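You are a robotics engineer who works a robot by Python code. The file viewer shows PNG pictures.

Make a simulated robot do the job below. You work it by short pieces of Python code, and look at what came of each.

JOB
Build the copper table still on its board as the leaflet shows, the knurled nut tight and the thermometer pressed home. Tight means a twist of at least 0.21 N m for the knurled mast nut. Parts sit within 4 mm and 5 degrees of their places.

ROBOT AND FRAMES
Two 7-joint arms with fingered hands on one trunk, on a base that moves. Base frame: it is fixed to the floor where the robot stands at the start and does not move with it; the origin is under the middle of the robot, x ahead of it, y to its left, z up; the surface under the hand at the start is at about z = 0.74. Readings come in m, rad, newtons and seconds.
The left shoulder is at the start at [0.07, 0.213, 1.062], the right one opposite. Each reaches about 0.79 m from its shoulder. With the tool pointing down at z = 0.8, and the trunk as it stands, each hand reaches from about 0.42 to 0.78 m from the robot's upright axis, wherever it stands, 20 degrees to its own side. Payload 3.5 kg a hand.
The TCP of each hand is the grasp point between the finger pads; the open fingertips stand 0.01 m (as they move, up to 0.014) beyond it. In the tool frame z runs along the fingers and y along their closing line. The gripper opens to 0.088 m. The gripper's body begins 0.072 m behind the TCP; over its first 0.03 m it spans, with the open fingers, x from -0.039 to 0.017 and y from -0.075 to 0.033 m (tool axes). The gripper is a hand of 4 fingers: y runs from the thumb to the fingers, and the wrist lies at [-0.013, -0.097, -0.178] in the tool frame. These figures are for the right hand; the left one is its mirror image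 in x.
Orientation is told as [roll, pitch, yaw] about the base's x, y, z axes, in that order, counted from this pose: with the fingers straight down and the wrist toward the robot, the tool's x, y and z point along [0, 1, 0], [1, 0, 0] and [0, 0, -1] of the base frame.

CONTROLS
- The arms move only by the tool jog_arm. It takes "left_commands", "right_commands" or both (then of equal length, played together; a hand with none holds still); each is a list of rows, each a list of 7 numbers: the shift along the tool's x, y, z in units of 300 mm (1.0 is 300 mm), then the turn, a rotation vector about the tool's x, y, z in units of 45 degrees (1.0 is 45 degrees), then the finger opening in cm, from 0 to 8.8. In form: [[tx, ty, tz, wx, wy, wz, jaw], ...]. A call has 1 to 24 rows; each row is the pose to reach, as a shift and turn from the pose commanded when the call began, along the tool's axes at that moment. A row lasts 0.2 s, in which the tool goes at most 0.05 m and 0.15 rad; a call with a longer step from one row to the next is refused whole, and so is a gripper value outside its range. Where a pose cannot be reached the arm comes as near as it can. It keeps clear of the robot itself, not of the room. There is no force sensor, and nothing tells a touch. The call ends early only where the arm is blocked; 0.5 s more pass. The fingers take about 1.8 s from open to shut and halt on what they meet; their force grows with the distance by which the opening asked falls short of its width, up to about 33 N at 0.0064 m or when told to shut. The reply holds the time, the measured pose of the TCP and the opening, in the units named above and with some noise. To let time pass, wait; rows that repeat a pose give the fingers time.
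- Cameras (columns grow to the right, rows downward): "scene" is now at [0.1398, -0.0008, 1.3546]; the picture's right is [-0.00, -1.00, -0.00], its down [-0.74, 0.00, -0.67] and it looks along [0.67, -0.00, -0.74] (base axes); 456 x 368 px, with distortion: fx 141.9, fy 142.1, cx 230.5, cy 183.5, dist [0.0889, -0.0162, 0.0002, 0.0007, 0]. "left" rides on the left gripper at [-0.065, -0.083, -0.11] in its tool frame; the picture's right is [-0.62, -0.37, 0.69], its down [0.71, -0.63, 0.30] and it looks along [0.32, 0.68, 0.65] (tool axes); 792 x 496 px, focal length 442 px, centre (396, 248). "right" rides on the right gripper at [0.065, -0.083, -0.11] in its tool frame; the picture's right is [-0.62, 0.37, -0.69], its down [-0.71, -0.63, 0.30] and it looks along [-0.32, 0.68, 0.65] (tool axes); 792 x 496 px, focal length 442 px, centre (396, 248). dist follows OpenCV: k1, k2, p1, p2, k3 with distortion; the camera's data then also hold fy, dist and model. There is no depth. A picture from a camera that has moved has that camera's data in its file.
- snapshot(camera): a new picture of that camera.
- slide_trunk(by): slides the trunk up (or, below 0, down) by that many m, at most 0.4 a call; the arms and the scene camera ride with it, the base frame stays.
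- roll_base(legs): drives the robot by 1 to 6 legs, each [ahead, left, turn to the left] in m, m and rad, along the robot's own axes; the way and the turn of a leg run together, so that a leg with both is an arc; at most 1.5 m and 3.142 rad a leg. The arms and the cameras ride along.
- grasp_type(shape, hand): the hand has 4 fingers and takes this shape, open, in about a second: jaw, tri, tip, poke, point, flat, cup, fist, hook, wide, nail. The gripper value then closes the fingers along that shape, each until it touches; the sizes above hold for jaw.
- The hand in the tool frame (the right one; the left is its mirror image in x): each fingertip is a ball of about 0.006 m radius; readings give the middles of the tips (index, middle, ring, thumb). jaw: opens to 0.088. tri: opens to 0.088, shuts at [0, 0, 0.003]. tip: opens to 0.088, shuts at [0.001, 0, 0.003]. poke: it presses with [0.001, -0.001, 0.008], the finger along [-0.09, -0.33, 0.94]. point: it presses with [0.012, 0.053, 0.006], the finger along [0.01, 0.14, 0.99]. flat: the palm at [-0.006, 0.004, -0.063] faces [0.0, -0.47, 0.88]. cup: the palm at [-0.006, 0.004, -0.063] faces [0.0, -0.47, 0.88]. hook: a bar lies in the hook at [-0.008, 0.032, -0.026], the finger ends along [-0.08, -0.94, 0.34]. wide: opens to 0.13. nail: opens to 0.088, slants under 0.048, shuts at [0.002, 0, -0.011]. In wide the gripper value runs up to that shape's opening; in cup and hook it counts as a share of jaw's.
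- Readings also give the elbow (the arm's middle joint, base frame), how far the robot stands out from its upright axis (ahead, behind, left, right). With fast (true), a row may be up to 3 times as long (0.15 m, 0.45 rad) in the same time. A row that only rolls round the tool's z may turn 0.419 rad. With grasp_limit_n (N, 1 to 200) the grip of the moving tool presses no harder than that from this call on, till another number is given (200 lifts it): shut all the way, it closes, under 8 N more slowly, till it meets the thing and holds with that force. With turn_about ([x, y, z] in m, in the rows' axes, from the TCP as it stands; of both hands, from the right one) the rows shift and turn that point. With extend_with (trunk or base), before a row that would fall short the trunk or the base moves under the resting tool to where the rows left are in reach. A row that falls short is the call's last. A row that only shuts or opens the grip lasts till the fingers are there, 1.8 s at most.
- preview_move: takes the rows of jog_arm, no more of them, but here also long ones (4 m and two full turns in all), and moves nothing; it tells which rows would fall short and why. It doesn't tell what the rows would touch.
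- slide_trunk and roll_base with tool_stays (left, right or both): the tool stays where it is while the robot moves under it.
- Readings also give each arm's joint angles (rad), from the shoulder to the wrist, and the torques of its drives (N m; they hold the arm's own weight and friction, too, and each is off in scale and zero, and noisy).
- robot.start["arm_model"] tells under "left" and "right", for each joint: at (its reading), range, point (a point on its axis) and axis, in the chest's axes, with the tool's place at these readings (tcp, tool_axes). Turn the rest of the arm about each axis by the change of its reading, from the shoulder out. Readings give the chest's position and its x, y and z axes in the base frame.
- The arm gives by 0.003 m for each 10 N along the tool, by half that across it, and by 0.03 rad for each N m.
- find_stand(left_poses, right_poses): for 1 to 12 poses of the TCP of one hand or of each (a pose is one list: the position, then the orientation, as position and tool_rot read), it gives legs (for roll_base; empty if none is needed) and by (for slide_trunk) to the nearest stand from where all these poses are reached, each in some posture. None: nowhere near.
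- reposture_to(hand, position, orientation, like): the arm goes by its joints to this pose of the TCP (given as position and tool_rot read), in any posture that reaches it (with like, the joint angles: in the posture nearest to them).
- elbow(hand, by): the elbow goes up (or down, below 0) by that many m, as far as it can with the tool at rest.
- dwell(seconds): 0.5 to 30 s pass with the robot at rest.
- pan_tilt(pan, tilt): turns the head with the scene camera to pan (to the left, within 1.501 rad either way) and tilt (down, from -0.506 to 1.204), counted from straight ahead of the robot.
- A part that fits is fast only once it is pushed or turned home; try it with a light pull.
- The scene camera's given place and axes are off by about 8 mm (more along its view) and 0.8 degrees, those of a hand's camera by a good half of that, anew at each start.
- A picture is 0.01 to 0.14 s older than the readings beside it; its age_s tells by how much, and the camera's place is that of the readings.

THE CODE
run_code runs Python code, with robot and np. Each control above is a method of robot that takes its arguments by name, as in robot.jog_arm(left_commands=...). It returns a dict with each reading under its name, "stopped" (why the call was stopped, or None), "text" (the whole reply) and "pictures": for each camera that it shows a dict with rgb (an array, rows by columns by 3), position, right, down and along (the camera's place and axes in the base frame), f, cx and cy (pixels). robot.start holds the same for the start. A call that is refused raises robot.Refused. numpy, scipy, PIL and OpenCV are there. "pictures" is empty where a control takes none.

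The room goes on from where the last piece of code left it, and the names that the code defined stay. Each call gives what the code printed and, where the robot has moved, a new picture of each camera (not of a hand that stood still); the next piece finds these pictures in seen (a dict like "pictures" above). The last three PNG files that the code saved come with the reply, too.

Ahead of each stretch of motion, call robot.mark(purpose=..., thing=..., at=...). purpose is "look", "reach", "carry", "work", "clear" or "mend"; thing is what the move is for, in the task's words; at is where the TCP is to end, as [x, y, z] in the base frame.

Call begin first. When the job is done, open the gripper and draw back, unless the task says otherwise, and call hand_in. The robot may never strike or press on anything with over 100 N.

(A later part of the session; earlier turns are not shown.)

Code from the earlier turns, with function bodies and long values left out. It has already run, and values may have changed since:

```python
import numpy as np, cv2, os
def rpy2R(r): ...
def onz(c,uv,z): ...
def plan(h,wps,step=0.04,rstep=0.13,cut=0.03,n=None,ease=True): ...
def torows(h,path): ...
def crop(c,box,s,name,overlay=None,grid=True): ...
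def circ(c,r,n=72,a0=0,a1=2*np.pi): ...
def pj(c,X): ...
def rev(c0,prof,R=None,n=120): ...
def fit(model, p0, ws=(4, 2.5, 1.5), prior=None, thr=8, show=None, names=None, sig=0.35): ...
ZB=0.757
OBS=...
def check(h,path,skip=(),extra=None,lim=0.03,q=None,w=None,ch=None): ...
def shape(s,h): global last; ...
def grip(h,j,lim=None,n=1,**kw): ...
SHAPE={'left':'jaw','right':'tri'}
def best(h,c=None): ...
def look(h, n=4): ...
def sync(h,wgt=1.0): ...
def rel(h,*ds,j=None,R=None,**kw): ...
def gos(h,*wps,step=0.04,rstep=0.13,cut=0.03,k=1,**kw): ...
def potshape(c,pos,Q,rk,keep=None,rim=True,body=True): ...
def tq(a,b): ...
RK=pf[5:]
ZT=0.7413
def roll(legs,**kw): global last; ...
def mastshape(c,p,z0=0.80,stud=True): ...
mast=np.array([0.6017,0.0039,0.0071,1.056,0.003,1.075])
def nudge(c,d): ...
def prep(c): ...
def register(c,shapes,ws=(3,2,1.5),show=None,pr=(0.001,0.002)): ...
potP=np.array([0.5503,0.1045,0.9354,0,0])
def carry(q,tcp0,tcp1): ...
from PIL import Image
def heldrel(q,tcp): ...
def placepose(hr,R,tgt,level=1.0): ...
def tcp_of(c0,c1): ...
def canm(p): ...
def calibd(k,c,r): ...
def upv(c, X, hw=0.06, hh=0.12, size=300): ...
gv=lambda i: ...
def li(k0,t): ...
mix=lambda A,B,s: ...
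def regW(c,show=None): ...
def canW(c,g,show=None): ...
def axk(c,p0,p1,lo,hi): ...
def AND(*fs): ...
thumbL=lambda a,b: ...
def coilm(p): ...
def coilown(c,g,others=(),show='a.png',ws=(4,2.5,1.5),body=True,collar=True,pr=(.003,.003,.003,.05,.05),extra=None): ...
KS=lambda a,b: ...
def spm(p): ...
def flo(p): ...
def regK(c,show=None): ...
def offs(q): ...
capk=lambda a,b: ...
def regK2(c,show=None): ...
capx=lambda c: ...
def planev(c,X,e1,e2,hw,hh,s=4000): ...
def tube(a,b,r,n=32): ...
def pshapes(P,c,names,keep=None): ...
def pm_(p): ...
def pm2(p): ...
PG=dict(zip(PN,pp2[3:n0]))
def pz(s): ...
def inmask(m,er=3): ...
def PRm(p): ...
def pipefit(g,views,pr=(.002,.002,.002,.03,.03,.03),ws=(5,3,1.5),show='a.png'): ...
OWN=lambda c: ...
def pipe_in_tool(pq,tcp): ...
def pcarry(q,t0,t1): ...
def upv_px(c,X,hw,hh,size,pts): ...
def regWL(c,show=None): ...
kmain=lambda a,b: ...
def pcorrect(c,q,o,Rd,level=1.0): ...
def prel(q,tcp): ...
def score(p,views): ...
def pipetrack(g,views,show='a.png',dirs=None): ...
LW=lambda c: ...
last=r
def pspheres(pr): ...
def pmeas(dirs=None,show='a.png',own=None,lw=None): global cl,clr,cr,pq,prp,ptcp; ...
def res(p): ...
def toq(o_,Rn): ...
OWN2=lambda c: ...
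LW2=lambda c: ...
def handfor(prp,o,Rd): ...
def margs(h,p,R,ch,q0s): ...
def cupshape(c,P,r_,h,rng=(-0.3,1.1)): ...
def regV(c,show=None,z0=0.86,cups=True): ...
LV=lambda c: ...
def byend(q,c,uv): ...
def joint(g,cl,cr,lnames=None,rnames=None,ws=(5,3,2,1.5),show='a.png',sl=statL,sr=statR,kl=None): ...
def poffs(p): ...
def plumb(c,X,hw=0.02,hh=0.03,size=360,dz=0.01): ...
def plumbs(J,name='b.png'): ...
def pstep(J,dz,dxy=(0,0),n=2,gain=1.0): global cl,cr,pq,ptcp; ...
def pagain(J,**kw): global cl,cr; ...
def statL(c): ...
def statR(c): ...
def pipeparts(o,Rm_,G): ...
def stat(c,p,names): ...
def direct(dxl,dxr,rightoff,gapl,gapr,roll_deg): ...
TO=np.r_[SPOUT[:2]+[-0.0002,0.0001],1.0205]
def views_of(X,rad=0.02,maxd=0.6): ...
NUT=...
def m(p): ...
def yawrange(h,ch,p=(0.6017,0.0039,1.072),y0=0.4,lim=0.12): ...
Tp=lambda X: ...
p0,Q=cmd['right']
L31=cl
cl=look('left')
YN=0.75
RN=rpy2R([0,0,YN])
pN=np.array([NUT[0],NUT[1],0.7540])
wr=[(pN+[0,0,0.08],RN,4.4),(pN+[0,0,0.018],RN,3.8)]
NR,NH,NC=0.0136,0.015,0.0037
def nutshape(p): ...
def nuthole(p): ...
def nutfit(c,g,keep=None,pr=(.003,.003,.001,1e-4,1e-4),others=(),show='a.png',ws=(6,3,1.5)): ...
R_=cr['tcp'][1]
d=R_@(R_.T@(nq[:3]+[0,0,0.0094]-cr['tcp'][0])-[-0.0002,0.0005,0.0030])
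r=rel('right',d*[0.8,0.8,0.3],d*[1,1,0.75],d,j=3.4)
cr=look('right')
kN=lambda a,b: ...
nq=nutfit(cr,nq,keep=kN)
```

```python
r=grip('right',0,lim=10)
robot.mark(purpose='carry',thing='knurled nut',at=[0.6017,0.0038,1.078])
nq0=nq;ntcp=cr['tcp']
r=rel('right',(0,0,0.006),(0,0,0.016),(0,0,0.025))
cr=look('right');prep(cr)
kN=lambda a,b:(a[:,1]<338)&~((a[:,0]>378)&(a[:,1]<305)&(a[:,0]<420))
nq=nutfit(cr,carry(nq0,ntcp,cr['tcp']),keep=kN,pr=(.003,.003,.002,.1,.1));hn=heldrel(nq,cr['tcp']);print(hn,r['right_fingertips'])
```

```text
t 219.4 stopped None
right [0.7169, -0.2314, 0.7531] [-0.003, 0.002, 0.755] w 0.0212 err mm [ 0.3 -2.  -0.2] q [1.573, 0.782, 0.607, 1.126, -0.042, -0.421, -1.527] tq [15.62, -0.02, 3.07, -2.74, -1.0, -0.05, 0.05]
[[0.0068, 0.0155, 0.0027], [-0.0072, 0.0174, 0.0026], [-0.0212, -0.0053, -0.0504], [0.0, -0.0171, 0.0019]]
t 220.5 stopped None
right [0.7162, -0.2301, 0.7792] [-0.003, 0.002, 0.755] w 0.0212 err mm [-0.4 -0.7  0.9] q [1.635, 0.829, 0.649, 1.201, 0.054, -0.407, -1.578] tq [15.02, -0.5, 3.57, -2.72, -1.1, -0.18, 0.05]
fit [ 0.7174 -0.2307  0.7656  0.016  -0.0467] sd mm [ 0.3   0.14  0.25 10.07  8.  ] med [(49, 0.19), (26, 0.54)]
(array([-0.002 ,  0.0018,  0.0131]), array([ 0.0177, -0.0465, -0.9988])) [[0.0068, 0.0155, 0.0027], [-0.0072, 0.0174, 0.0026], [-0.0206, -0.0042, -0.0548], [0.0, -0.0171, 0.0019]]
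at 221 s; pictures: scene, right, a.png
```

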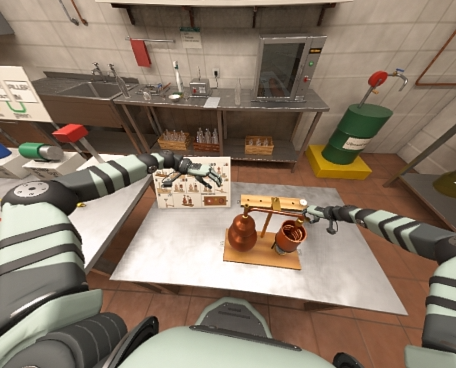

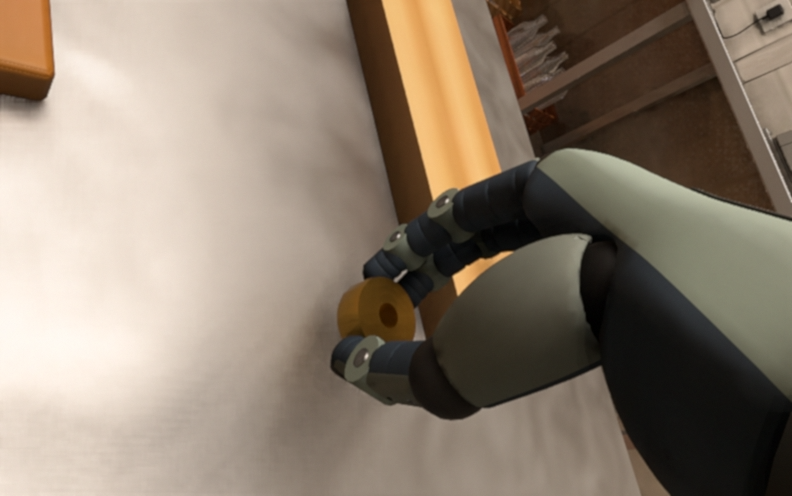

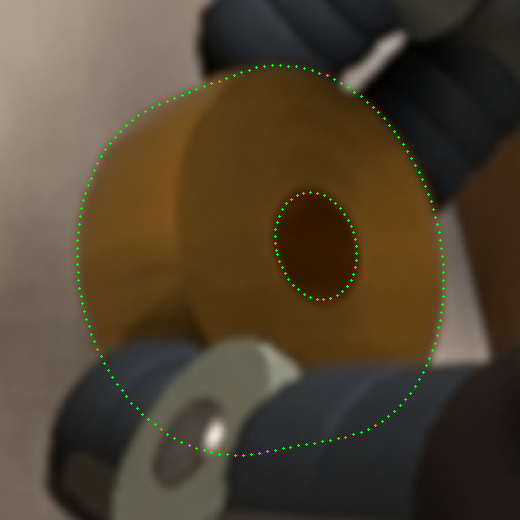

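```python
OBS.pop('nut',None);ST=np.array([0.6017,0.0038]);Rw=lambda y:rpy2R([0,0,y])
for y0,y1 in((2.4,-0.9),(2.1,-0.6),(2.7,-1.2)):
    wps=[((0.70,-0.20,0.98),Rw(1.1)),((0.64,-0.07,1.115),Rw(y0-0.4)),((*ST,1.105),Rw(y0)),((*ST,1.075),Rw(y0))]
    pth=plan('right',wps,cut=0.02);turn=[(np.r_[ST,1.073],Rw(y),0) for y in np.arange(y0,y1-0.01,-0.15)]
    print(y0,y1);q=check('right',pth,w=0.027,lim=0.03,skip=('stud','mast'));check('right',turn+turn[::-1],w=0.036,lim=0.03,skip=('stud','mast'),q=q)
    rows=pth[2::3]+[pth[-1]]+turn[::3]+[turn[-1]]+turn[::-4]
    rr=robot.preview_move(right_commands=torows('right',rows[:24]));print(len(rows),rr['text'][:300])
```

```text
2.4 -0.9
rows 17 ik err 0.0 limit margin 0.54 q end [ 2.37  0.3   0.59  1.48  0.16 -1.39 -2.18] [('tab', 6, 'index', 16), ('pipe9', 16, 'index', 16), ('pipe8', 16, 'index', 16), ('pipe10', 18, 'index', 16), ('pipe7', 18, 'index', 16), ('pipe6', 19, 'middle', 16), ('pipe5', 21, 'middle', 16), ('pipe11', 21, 'index', 16), ('pipe4', 24, 'middle', 16), ('pipe12', 25, 'index', 16), ('pipe3', 29, 'middle', 16)]
rows 46 ik err 0.0 limit margin 0.22 q end [ 2.37  0.3   0.57  1.48  0.11 -1.38 -2.15] [('tab', 4, 'index', 0), ('pipe10', 11, 'thumb', 16), ('pipe9', 12, 'thumb', 17), ('pipe11', 12, 'thumb', 15), ('pipe8', 13, 'index', 0), ('pipe12', 14, 'thumb', 14), ('pipe7', 14, 'index', 0), ('pipe6', 15, 'middle', 0), ('pipe13', 17, 'thumb', 13), ('pipe5', 17, 'middle', 0), ('pipe14', 21, 'thumb', 12), ('pipe4', 21, 'middle', 0), ('pipe3', 25, 'middle', 0), ('pipe15', 25, 'thumb', 11)]
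21 every row is in reach
right fingertips at the last pose, as now bent (base frame): [[0.588, 0.013, 1.069], [0.599, 0.021, 1.069], [0.622, 0.01, 1.127], [0.611, -0.012, 1.07]]
2.1 -0.6
rows 15 ik err 0.0 limit margin 0.49 q end [ 2.39  0.44  0.67  1.59  0.27 -1.19 -1.98] [('tab', 6, 'index', 14), ('pipe8', 20, 'index', 14), ('pipe7', 20, 'index', 14), ('pipe9', 21, 'index', 14), ('pipe6', 23, 'index', 14), ('pipe10', 23, 'index', 14), ('pipe11', 26, 'index', 14), ('pipe5', 26, 'index', 14)]
rows 38 ik err 0.0 limit margin 0.31 q end [ 2.39  0.43  0.65  1.6   0.23 -1.18 -1.96] [('tab', 4, 'thumb', 10), ('pipe10', 11, 'thumb', 14), ('pipe9', 12, 'thumb', 15), ('pipe11', 12, 'thumb', 13), ('pipe8', 13, 'thumb', 16), ('pipe12', 14, 'thumb', 12), ('pipe7', 16, 'thumb', 17), ('pipe13', 17, 'thumb', 11), ('pipe6', 19, 'index', 0), ('pipe14', 21, 'thumb', 10), ('pipe5', 22, 'index', 0), ('pipe15', 25, 'thumb', 9), ('pipe4', 27, 'index', 0)]
19 every row is in reach
right fingertips at the last pose, as now bent (base frame): [[0.592, 0.017, 1.069], [0.605, 0.021, 1.069], [0.623, 0.004, 1.127], [0.606, -0.014, 1.07]]
2.7 -1.2
rows 20 ik err 0.0 limit margin 0.39 q end [ 2.36  0.17  0.49  1.39  0.01 -1.55 -2.34] [('tab', 6, 'index', 19), ('pipe7', 12, 'middle', 19), ('pipe8', 12, 'middle', 19), ('pipe6', 14, 'middle', 19), ('pipe9', 15, 'middle', 19), ('pipe10', 15, 'index', 19), ('pipe11', 17, 'index', 19), ('pipe5', 18, 'middle', 19), ('pipe12', 21, 'index', 19), ('pipe4', 23, 'middle', 19), ('pipe13', 26, 'index', 19), ('pipe3', 29, 'middle', 19)]
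rows 54 ik err 0.0 limit margin 0.2 q end [ 2.36  0.17  0.46  1.39 -0.12 -1.55 -2.24] [('tab', 4, 'index', 0), ('pipe7', 8, 'middle', 0), ('pipe8', 9, 'middle', 0), ('pipe6', 10, 'middle', 0), ('pipe9', 10, 'index', 0), ('pipe10', 11, 'index', 0), ('pipe11', 12, 'thumb', 17), ('pipe12', 14, 'thumb', 16), ('pipe5', 14, 'middle', 0), ('pipe13', 17, 'thumb', 15), ('pipe4', 20, 'middle', 1), ('pipe14', 21, 'thumb', 14), ('pipe3', 25, 'middle', 1), ('pipe15', 25, 'thumb', 13)]
24 every row is in reach
right fingertips at the last pose, as now bent (base frame): [[0.586, 0.008, 1.069], [0.594, 0.019, 1.069], [0.619, 0.016, 1.127], [0.615, -0.009, 1.07]]
at 221 s; pictures: scene
```

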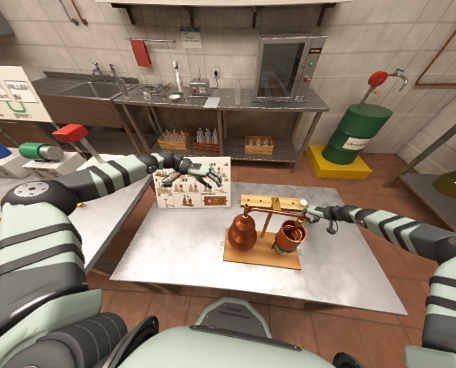

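```python
Y0=2.4;hn=(np.array([-0.0008,0.0003,0.0118]),np.array([0,0,-1.]));sync('right',0.7)
pS,_=placepose(hn,Rw(Y0),[*ST,1.081])
wps=[((0.70,-0.20,0.98),Rw(1.1)),((0.64,-0.07,1.115),Rw(Y0-0.4)),(pS+[0.002,-0.004,0.015],Rw(Y0)),(pS,Rw(Y0))]
r=gos('right',*wps,cut=0.02)
cr=look('right');prep(cr);cl=look('left');prep(cl);sync('right',0)
Image.fromarray(upv(cl,[*ST,1.075],0.04,0.035,900)).save('b.png')
```

```text
sync right [-1.9 -1.1  0.4] [-3.  -0.7  3.9]
t 225.2 stopped None
right [0.6042, 0.003, 1.0918] [0.004, -0.002, 2.402] w 0.0208 err mm [ 2.8 -0.  -1. ] q [2.403, 0.302, 0.571, 1.456, 0.086, -1.443, -2.107] tq [14.49, -0.18, 2.81, -4.71, -0.63, -0.3, 0.03]
sync right [ 3.3 -1.4 -0.6] [-3.8  5.2  1.2]
at 225 s; pictures: scene, right, b.png
```

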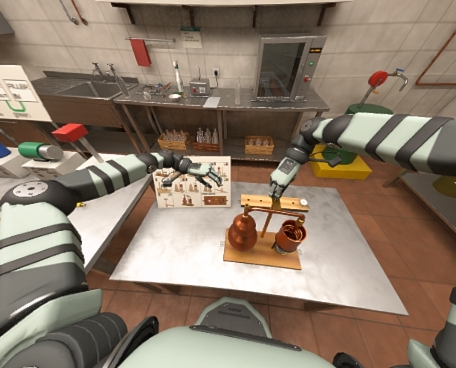

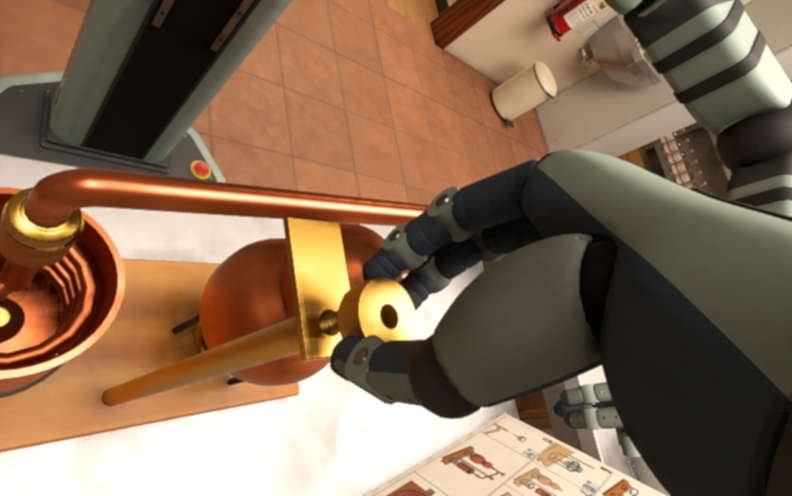

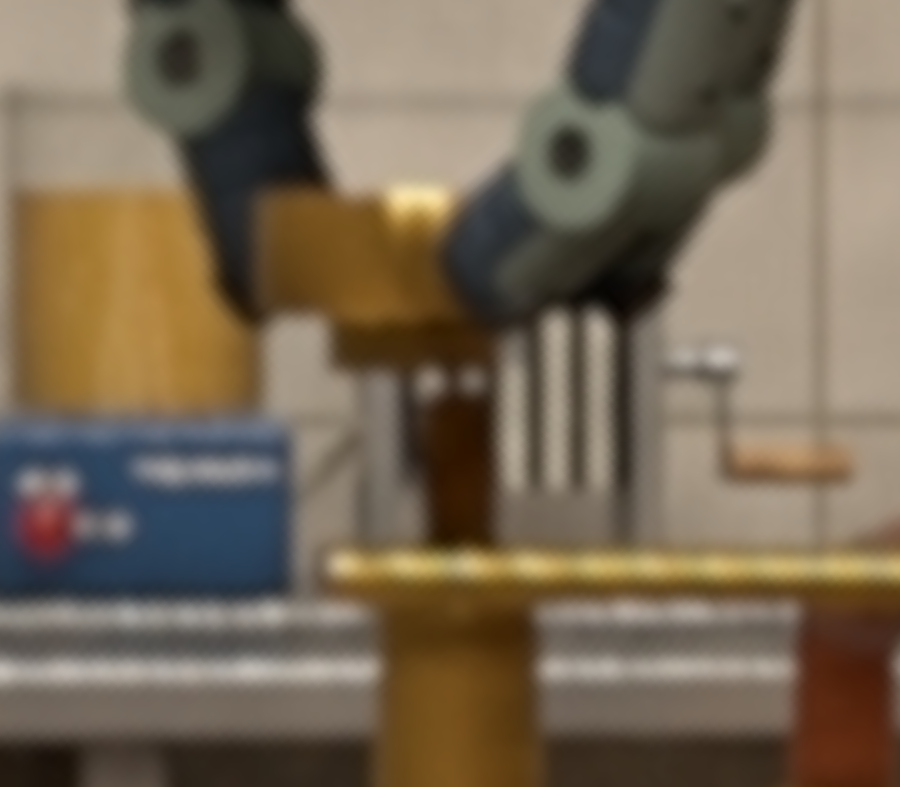

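```python
def regSL(c,show=None):
    return register(c,lambda c:mastshape(c,mast,0.86,stud=False)+[(c,rev(mast[:2],[(1.0625,0.003),(1.07,0.003)],n=24),axk(c,[*ST,1.0],[*ST,1.1],-0.2,0.2))]*0+pshapes(pipeparts(PQ[:3],PRm(PQ),PG),c,['well','left','tab'],{'tab':lambda a,b:a[:,0]<470})+potshape(c,potP[:3],np.eye(3),RK,lambda a,b:(b[:,1]>0.3)&(a[:,0]<780),rim=False),show=show,pr=(0.002,0.003),ws=(5,3,2,1.5))
# the pipe as it rests
def m(p):
    a=nudge(L31,p[6:12]);b=nudge(cr,p[12:18]);P=pipeparts(p[:3],PRm(p),PG)
    return mastshape(a,mast,0.86)+pshapes(P,a,['well','left','tab','right'])+potshape(a,potP[:3],np.eye(3),RK,lambda a,b:(b[:,1]>0.3)&(a[:,0]<780),rim=False)+\
      [(b,rev(mast[:2],[(0.765,mast[2]),(1.03,mast[2])],n=36),axk(b,[*ST,0.9],[*ST,1.0],-0.3,0.3)),(b,circ([*ST,ZB],0.0071,36),lambda a,b:b[:,0]<-0.5)]+pshapes(P,b,['main','tab'],{'main':lambda a,b:(a[:,0]<410),'tab':lambda a,b:(a[:,0]<325)|(a[:,1]<275)})
g=np.r_[TO,0,0,0.0375,np.zeros(12)]
PJ=fit(m,g,ws=(6,4,2,1.5),prior=[.001,.001,.0005,.003,.005,.005]+([.001]*3+[.002]*3)*2,thr=4,show='a.png');PQ=PJ[:6].copy();poffs(PJ)
crr=nudge(cr,PJ[12:18]);prep(crr);clr=regSL(cl);prep(clr)
def collar(p): return rev(p[:3],[(0,0.0072),(0.003,0.0072)],tq(p[3],p[4]),32)
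def nut2(g,show='b.png',kl=lambda a,b:a[:,0]<0+1e9,kn=None):
    return fit(lambda p:[(crr,nutshape(p),kn or kN),(crr,nuthole(p),None),(clr,nutshape(p),lambda a,b:(b@[-0.78,-0.62]>0.8)|(b@[-0.62,0.78]>0.8)),(clr,collar(p),axk(clr,[*ST,1.0],[*ST,1.1],-1.1,0.3))],g,ws=(4,2.5,1.5),prior=[.003]*3+[.02]*2,thr=4,show=show)
nq=nut2(np.r_[ST+[0.0044,-0.001],1.078,0,0]);print('offset',(nq[:2]-ST)*1e3,'gap',(nq[2]-1.075)*1e3)
```

```text
fit [ 0.5487  0.1036  1.0212  0.0067 -0.003   0.0518  0.0003 -0.0006 -0.0017 -0.0024 -0.0052 -0.0014 -0.0014  0.0016 -0.0006 -0.0001  0.0043  0.0064] sd mm [0.13 0.27 0.29 1.51 1.61 1.11 0.42 0.4  0.4  1.04 1.11 0.45 0.46 0.18 0.36 0.87 1.13 0.8 ] med [(139, 0.33), (13, 0.75), (52, 0.42), (25, 0.69), (31, 0.18), (7, 0.38), (36, 0.19), (113, 0.27), (7, 0.23), (120, 0.34), (58, 0.29)]
left spigot [ -1.4  -0.2 -12.4] right spigot [  1.1   0.8 -14.7] tab hole [  0.3  -0.2 -17.8] pitch roll yaw [ 0.38 -0.17  2.97]
fit [-0.0003 -0.0008 -0.0015 -0.0023 -0.004  -0.0018] sd mm [0.15 0.21 0.13 0.53 0.45 0.33] med [(125, 0.19), (50, 0.32), (25, 0.53), (43, 0.28), (37, 0.19)]
fit [0.6069 0.0033 1.0787 0.0346 0.0066] sd mm [0.11 0.12 0.09 5.58 7.87] med [(40, 0.43), (26, 0.16), (16, 0.82), (11, 0.27)]
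offset [ 5.1878 -0.4634] gap 3.6576197616049466
at 225 s; pictures: a.png, b.png
```

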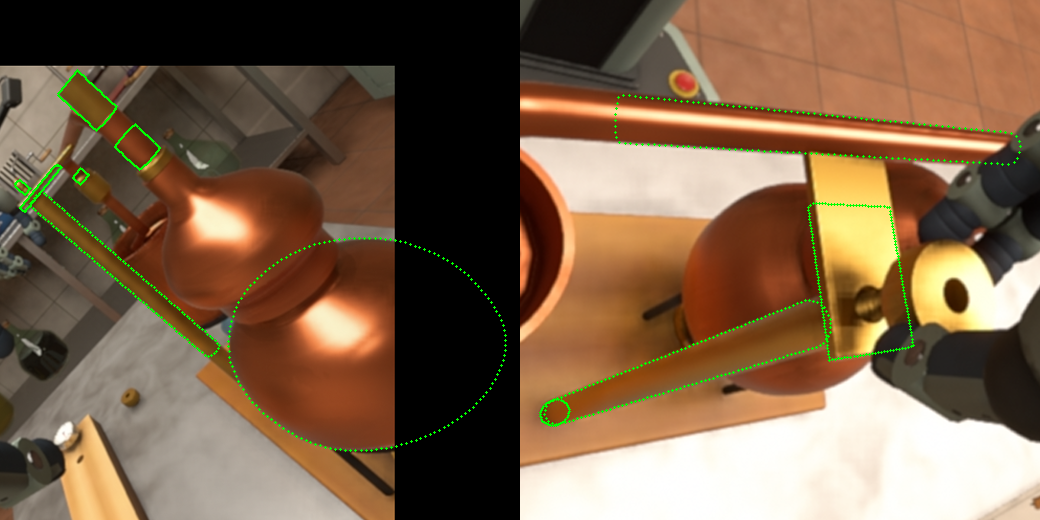

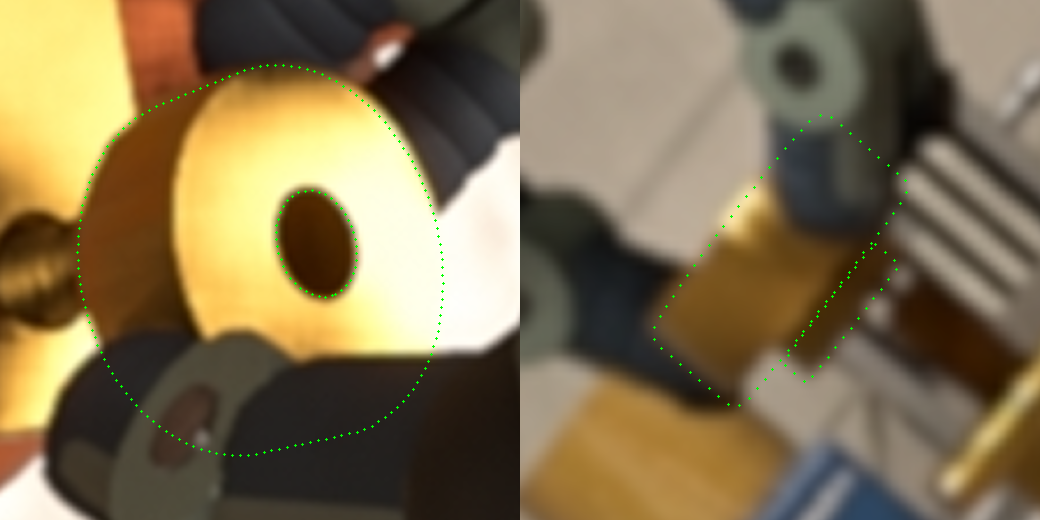

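```python
t_=tcp_of(cr,crr);print('by hand geometry',(t_[0]+t_[1]@hn[0]-[*ST,1.075])*1e3)
hole=PQ[:3]+PRm(PQ)@[PG['xh'],-PG['sh'],0.0389]
crop(crr,(295,270,425,360),8,'a.png',[circ(hole,0.0049,40),(circ([*ST,1.0595],0.003,24),(255,0,0)),(circ([*ST,1.066],0.003,24),(255,0,0)),(circ([*ST,1.072],0.003,24),(0,128,255)),(nutshape(nq)[::2],(255,255,255))])
t=upv(clr,[*ST,1.075],0.025,0.022,750).copy();t[::5,375]=(0,255,0);t[330,::5]=(0,255,0);Image.fromarray(t).save('b.png')
```

```text
by hand geometry [ 4.6534 -2.2823  4.6712]
at 225 s; pictures: a.png, b.png
```

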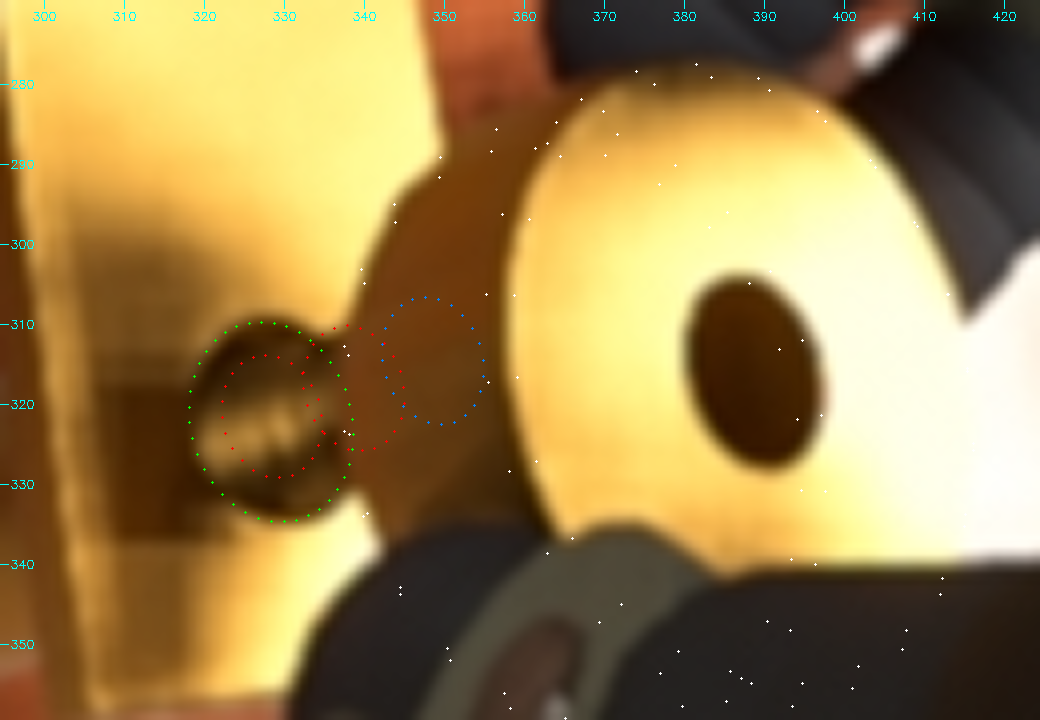

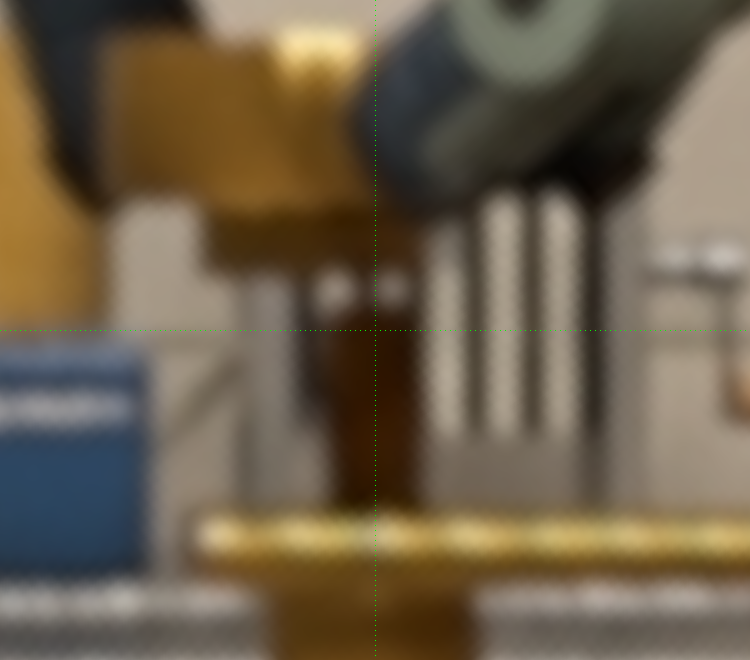

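```python
def nutrel(h,uv,g=None,show='a.png'):
    p,R=cr['tcp'];g=np.r_[p+R@hn[0],0,0]
    n=nutfit(cr,g,keep=kN,pr=(.002,.002,.0005,1e-4,1e-4),show=show,ws=(4,2.5,1.5));print('nut in tool',(R.T@(n[:3]-p)*1e3).round(1))
    def m(q): return [(cr,circ([q[0],q[1],n[2]-h],q[2],40),lambda a,b:b[:,0]<0.5)]
    s=fit(m,np.r_[onz(cr,uv,n[2]-h)[:2],0.0049],ws=(3,2,1.5),prior=[.002,.002,.0003],thr=4,show='b.png');print('nut minus hole',((n[:2]-s[:2])*1e3).round(1));return n,s
n,s=nutrel(0.0171,(328.3,322.2))
```

```text
fit [ 0.6057  0.0032  1.08    0.     -0.    ] sd mm [0.06 0.19 0.2  0.1  0.1 ] med [(40, 0.46), (26, 0.21)]
nut in tool [-2.   0.3 12.2]
fit [0.601  0.0031 0.005 ] sd mm [0.04 0.08 0.05] med [(19, 0.12)]
nut minus hole [4.7 0.1]
at 225 s; pictures: a.png, b.png
```

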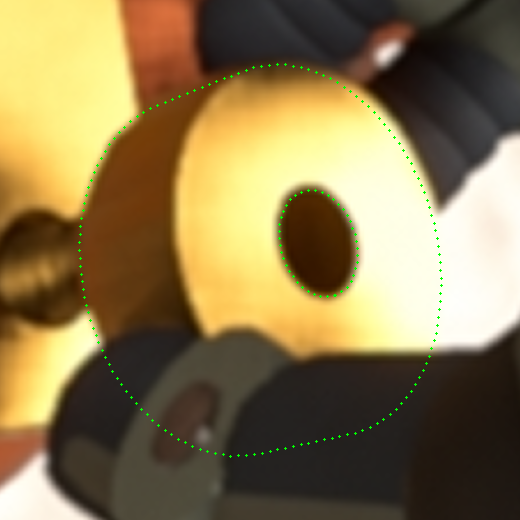

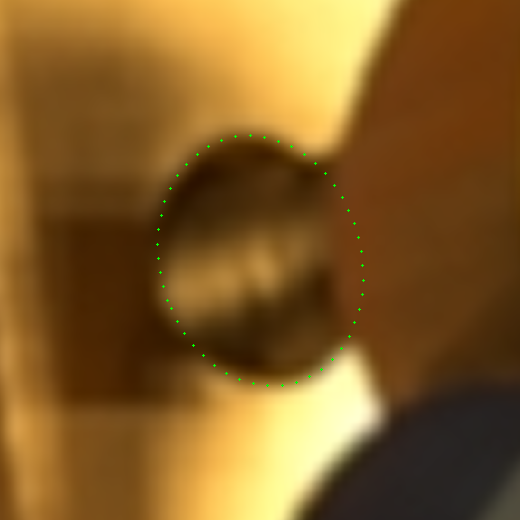

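```python
r=rel('right',(-0.0035,0,0),(-0.0046,0,-0.001))
def lview(name='c.png',z=1.072):
    global cl
    cl=look('left');t=upv(cl,[*ST,z],0.03,0.022,900).copy();t[::5,450]=(0,255,0)
    for zz in np.arange(1.055,1.095,0.005):
        y=int(round(330-(zz-z)*15000))
        if 0<=y<660: t[y,::9]=(0,255,0);cv2.putText(t,f'{zz:.3f}',(5,y-2),0,0.45,(0,255,0),1)
    if name: Image.fromarray(t).save(name)
    return t
cr=look('right');prep(cr);sync('right',0);lview()
hn=(np.array([-0.002,0.0003,0.0122]),hn[1])
n,s=nutrel(0.0161,pj(cr,[0.601,0.0031,1.0629])[0],show=None)
```

```text
t 226.0 stopped None
right [0.5996, 0.0027, 1.0925] [0.004, -0.002, 2.402] w 0.0208 err mm [ 2.8 -0.3  0.7] q [2.416, 0.309, 0.569, 1.484, 0.086, -1.429, -2.103] tq [14.31, -0.11, 2.92, -4.68, -0.63, -0.32, 0.03]
sync right [ 3.1 -0.7  0.6] [-2.3  4.4  1. ]
fit [ 0.601   0.0039  1.0802  0.     -0.    ] sd mm [0.06 0.19 0.2  0.1  0.1 ] med [(44, 0.4), (26, 0.27)]
nut in tool [-2.   0.3 12.2]
fit [0.601  0.0031 0.0049] sd mm [0.05 0.09 0.06] med [(19, 0.14)]
nut minus hole [0.  0.8]
at 226 s; pictures: scene, right, c.png, b.png
```

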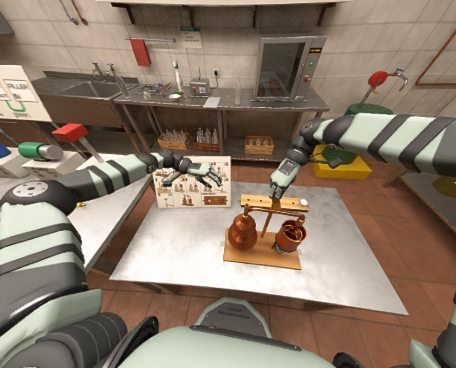

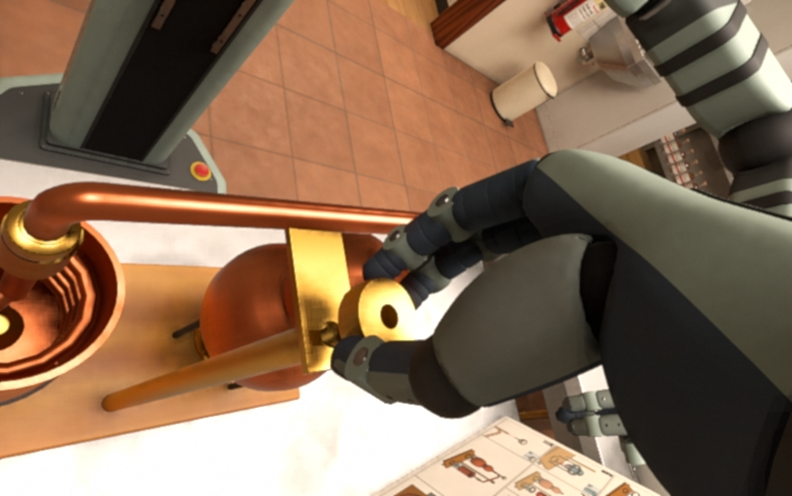

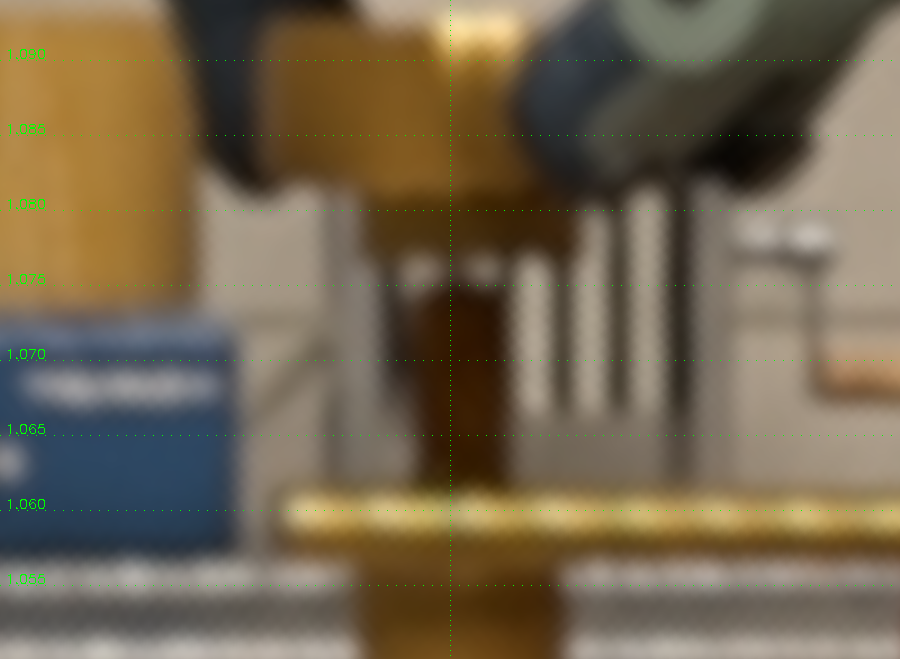

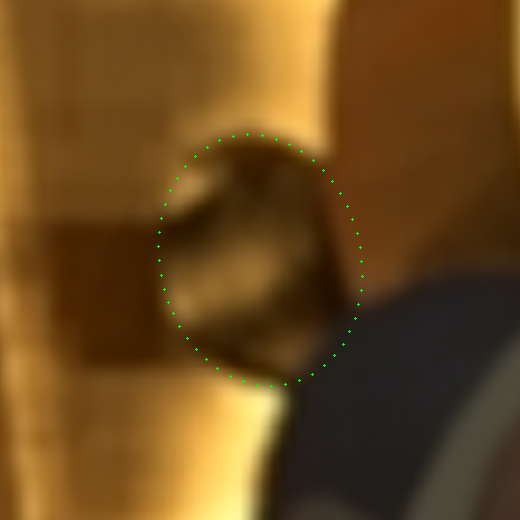

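```python
r=rel('right',(0.0003,0,-0.003),(0.0003,0,-0.0055),(0.0003,0,-0.0075))
cr=look('right');prep(cr);sync('right',0);lview();print(r['right_fingertips'])
crop(cr,(290,250,440,370),6,'b.png');
```

```text
t 226.9 stopped None
right [0.6001, 0.0013, 1.0827] [0.006, -0.002, 2.403] w 0.0211 err mm [ 3.  -1.7 -1.6] q [2.405, 0.309, 0.56, 1.494, 0.079, -1.41, -2.11] tq [14.49, -0.79, 2.74, -4.44, -0.62, -0.32, 0.04]
sync right [ 3.1 -2.2 -1.4] [-4.2  6.4  1.7]
[[0.0065, 0.0147, 0.0037], [-0.008, 0.0162, 0.0022], [-0.0218, -0.0033, -0.0563], [0.0, -0.0171, 0.0019]]
at 227 s; pictures: scene, right, c.png, b.png
```

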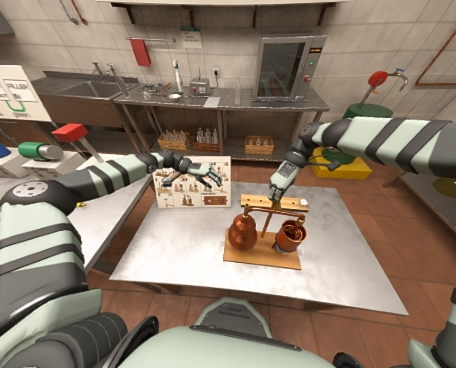

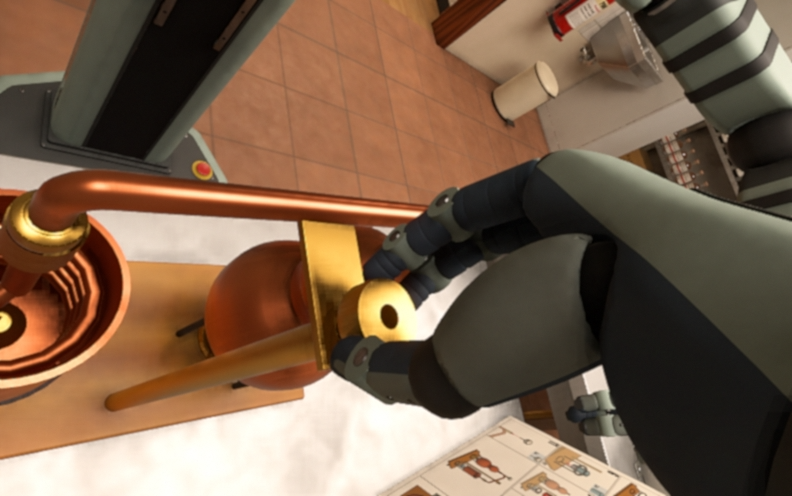

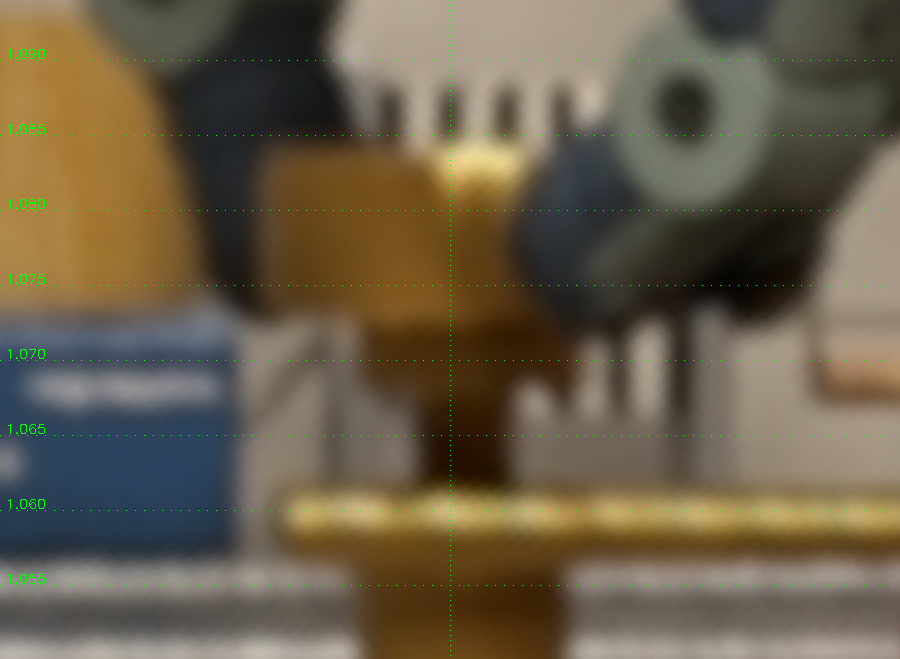

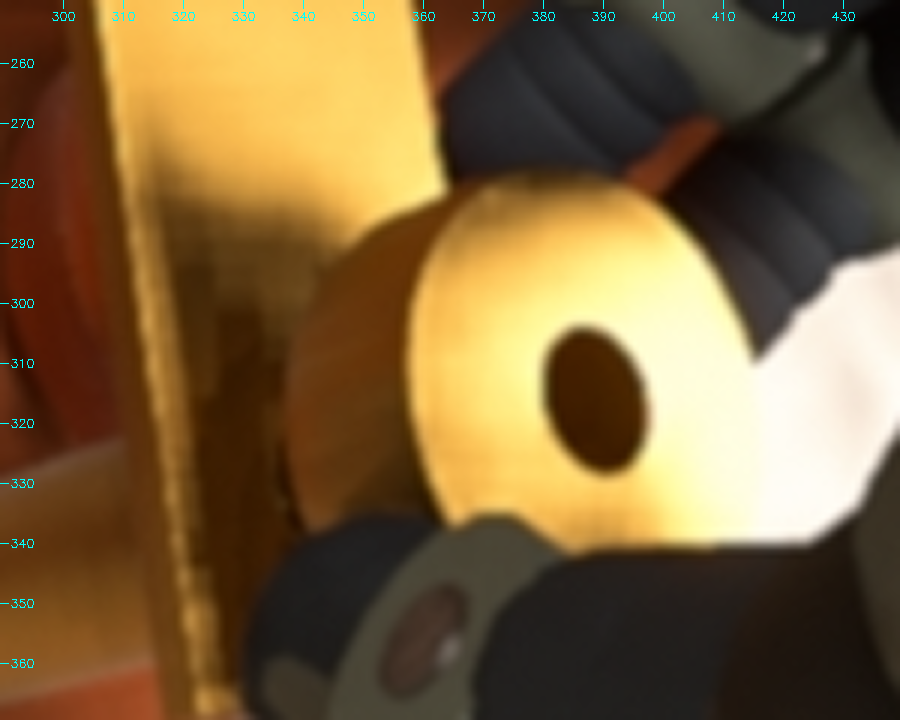

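```python
r=rel('right',(0,0.0004,-0.002),(0,0.0005,-0.003))
cr=look('right');prep(cr);sync('right',0);lview();print(r['right_fingertips'])
n=nutfit(cr,np.r_[cr['tcp'][0]+cr['tcp'][1]@hn[0],0,0],keep=kN,pr=(.002,.002,.002,1e-4,1e-4),show=None,ws=(4,2.5,1.5));print(cr['tcp'][1].T@(n[:3]-cr['tcp'][0])*1e3)
```

```text
t 228.2 stopped None
right [0.5997, 0.0029, 1.08] [0.007, -0.001, 2.401] w 0.0205 err mm [ 2.6 -0.6 -1.3] q [2.4, 0.305, 0.562, 1.496, 0.077, -1.401, -2.108] tq [14.52, -1.51, 3.61, -3.7, -0.69, -0.23, 0.06]
sync right [ 3.2 -1.4 -0.6] [-3.   6.5  1.1]
[[0.0065, 0.0147, 0.0037], [-0.0075, 0.0162, 0.003], [-0.0218, -0.0033, -0.0563], [-0.0002, -0.0176, 0.0027]]
fit [ 0.6018  0.002   1.0698  0.     -0.    ] sd mm [0.06 0.17 0.19 0.1  0.1 ] med [(46, 0.27), (26, 0.25)]
[-1.0549 -1.2289 10.9317]
at 228 s; pictures: scene, c.png
```

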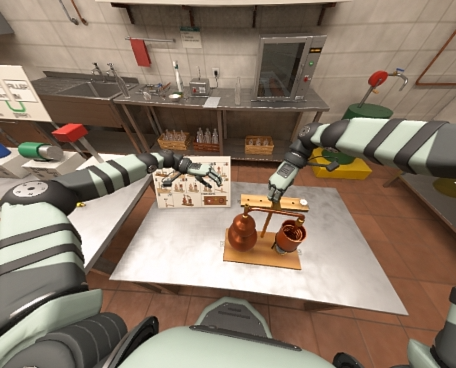

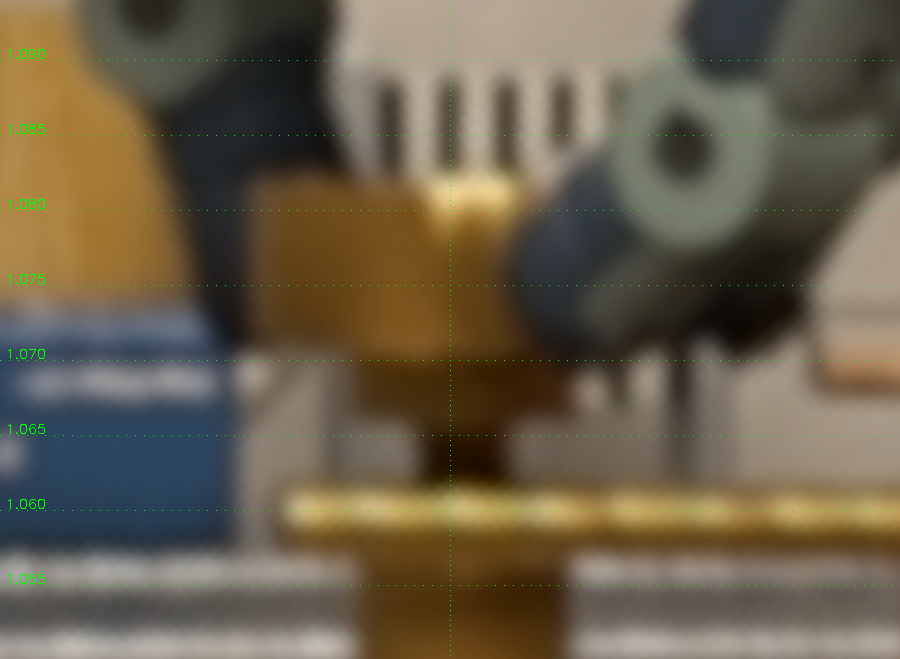

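```python
import inspect
t=lview('a.png')
cr=look('right');Image.fromarray(cr['rgb']).save('b.png')
Image.fromarray(cl['rgb']).save('c.png')
print(last['text'])
print(robot.start['arm_model']['right'])
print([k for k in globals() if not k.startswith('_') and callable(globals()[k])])
```

```text
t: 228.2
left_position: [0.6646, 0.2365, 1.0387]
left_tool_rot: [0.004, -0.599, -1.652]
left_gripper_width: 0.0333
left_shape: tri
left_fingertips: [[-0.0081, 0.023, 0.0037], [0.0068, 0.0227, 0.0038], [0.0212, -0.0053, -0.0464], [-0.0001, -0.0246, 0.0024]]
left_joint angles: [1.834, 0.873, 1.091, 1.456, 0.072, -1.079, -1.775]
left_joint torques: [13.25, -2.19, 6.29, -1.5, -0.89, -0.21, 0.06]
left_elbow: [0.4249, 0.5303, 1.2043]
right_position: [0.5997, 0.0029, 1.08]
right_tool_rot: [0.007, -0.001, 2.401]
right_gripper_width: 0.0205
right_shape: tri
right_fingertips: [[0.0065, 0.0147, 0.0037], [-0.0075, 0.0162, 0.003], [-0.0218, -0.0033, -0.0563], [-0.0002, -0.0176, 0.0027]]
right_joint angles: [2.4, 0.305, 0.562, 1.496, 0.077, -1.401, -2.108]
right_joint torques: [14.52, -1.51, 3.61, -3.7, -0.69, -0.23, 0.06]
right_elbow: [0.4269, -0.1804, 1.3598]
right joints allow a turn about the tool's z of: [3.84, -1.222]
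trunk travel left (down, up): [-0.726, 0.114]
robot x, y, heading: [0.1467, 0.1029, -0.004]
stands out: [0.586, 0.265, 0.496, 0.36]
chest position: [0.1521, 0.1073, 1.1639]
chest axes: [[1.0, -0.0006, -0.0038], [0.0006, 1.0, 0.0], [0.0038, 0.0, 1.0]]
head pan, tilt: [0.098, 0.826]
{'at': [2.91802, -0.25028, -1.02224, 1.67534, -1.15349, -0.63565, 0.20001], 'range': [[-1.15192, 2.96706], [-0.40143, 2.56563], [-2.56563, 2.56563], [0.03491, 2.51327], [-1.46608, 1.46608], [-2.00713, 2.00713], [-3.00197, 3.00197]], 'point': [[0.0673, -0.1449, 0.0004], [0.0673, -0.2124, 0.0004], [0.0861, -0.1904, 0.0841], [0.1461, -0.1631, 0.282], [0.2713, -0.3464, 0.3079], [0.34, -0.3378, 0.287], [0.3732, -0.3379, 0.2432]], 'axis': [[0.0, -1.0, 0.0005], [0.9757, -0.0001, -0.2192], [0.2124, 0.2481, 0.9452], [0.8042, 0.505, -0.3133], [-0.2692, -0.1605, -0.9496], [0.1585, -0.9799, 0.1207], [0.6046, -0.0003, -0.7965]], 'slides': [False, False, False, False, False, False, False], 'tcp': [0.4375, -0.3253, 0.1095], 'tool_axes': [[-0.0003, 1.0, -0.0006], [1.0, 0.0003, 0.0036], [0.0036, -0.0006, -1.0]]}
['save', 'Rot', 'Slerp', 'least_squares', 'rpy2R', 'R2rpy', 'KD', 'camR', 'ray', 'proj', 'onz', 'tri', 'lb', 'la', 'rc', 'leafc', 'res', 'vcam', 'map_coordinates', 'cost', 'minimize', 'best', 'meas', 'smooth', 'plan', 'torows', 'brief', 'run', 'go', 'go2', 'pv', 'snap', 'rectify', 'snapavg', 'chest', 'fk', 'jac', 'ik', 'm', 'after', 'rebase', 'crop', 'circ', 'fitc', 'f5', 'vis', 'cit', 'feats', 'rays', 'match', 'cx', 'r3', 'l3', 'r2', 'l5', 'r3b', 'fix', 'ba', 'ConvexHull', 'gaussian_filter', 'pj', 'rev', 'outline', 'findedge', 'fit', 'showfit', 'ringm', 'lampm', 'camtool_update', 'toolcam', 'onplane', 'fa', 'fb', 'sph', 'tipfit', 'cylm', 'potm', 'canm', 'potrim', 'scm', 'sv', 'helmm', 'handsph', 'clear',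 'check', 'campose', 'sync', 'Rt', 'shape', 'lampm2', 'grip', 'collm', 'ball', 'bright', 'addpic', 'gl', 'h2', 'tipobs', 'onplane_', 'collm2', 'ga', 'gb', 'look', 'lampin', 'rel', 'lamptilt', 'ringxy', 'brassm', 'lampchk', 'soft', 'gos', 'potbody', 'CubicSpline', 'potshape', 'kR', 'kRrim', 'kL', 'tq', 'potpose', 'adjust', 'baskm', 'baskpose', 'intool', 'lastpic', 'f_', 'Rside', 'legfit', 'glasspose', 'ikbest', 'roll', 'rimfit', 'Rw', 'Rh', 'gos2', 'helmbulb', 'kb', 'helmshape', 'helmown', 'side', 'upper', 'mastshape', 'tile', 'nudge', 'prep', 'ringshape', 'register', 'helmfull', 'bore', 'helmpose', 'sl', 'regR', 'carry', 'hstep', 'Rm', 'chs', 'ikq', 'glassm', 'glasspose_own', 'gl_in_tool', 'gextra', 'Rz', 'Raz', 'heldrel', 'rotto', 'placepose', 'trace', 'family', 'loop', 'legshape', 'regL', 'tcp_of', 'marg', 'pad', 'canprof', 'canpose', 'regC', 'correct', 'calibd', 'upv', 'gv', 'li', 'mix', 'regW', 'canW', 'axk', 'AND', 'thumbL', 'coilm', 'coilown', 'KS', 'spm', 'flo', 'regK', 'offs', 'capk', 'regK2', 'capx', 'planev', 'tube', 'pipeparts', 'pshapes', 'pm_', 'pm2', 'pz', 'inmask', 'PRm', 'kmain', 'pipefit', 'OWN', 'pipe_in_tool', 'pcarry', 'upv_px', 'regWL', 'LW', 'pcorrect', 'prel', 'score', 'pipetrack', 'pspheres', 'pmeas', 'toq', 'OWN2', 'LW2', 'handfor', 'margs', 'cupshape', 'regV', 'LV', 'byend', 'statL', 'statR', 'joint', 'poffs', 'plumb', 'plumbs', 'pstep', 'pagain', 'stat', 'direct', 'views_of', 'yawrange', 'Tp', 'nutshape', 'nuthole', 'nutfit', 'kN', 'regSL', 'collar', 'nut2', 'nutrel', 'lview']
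at 228 s; pictures: a.png, b.png, c.png
```

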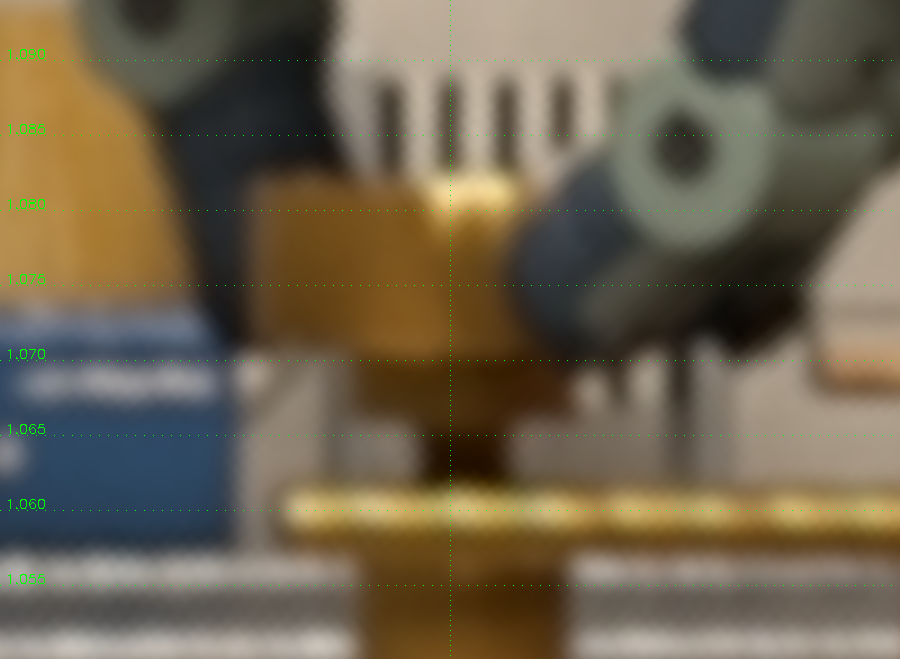

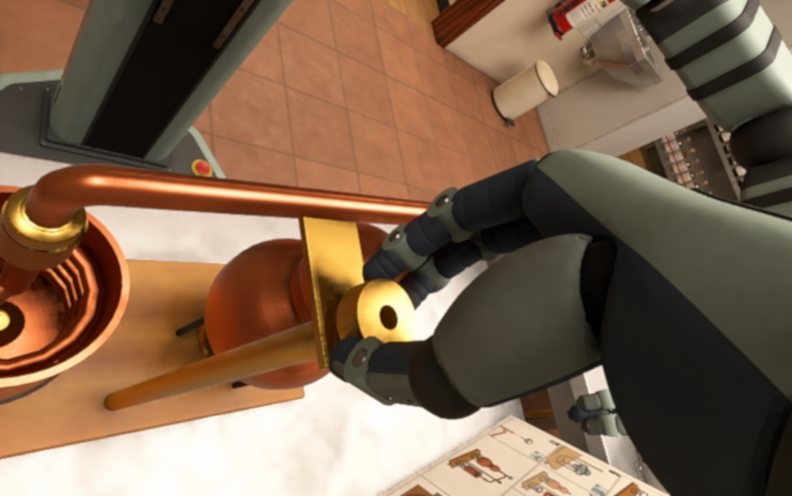

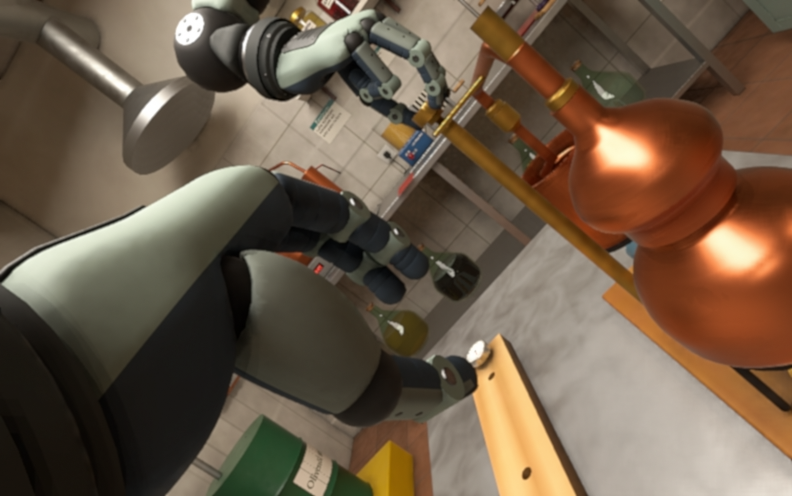

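```python
def nutT(g=None,show='b.png',keep=None):
    global cr
    cr=look('right');p,R=cr['tcp'];g=np.r_[p+R@(hn[0] if g is None else g),0,0]
    n=nutfit(cr,g,keep=keep or kN,pr=(.002,.002,.0007,1e-4,1e-4),show=show,ws=(5,3,1.5));t=R.T@(n[:3]-p);print('nut in tool',(t*1e3).round(1),'world',n[:3].round(4));return t
nT=nutT(np.array([-0.0015,-0.0005,0.0115]))
L0=lview(None).copy();cl0=cl
print(best('right'))
```

```text
fit [0.6017 0.0023 1.0694 0.     0.    ] sd mm [0.06 0.17 0.2  0.1  0.1 ] med [(42, 0.24), (26, 0.22)]
nut in tool [-1.2 -1.  11.3] world [0.6017 0.0023 1.0694]
(array([0.6003, 0.0021, 1.0807]), array([[-0.6746, -0.7382, -0.0065],
       [-0.7382,  0.6746, -0.003 ],
       [ 0.0066,  0.0027, -1.    ]]))
at 228 s; pictures: b.png
```

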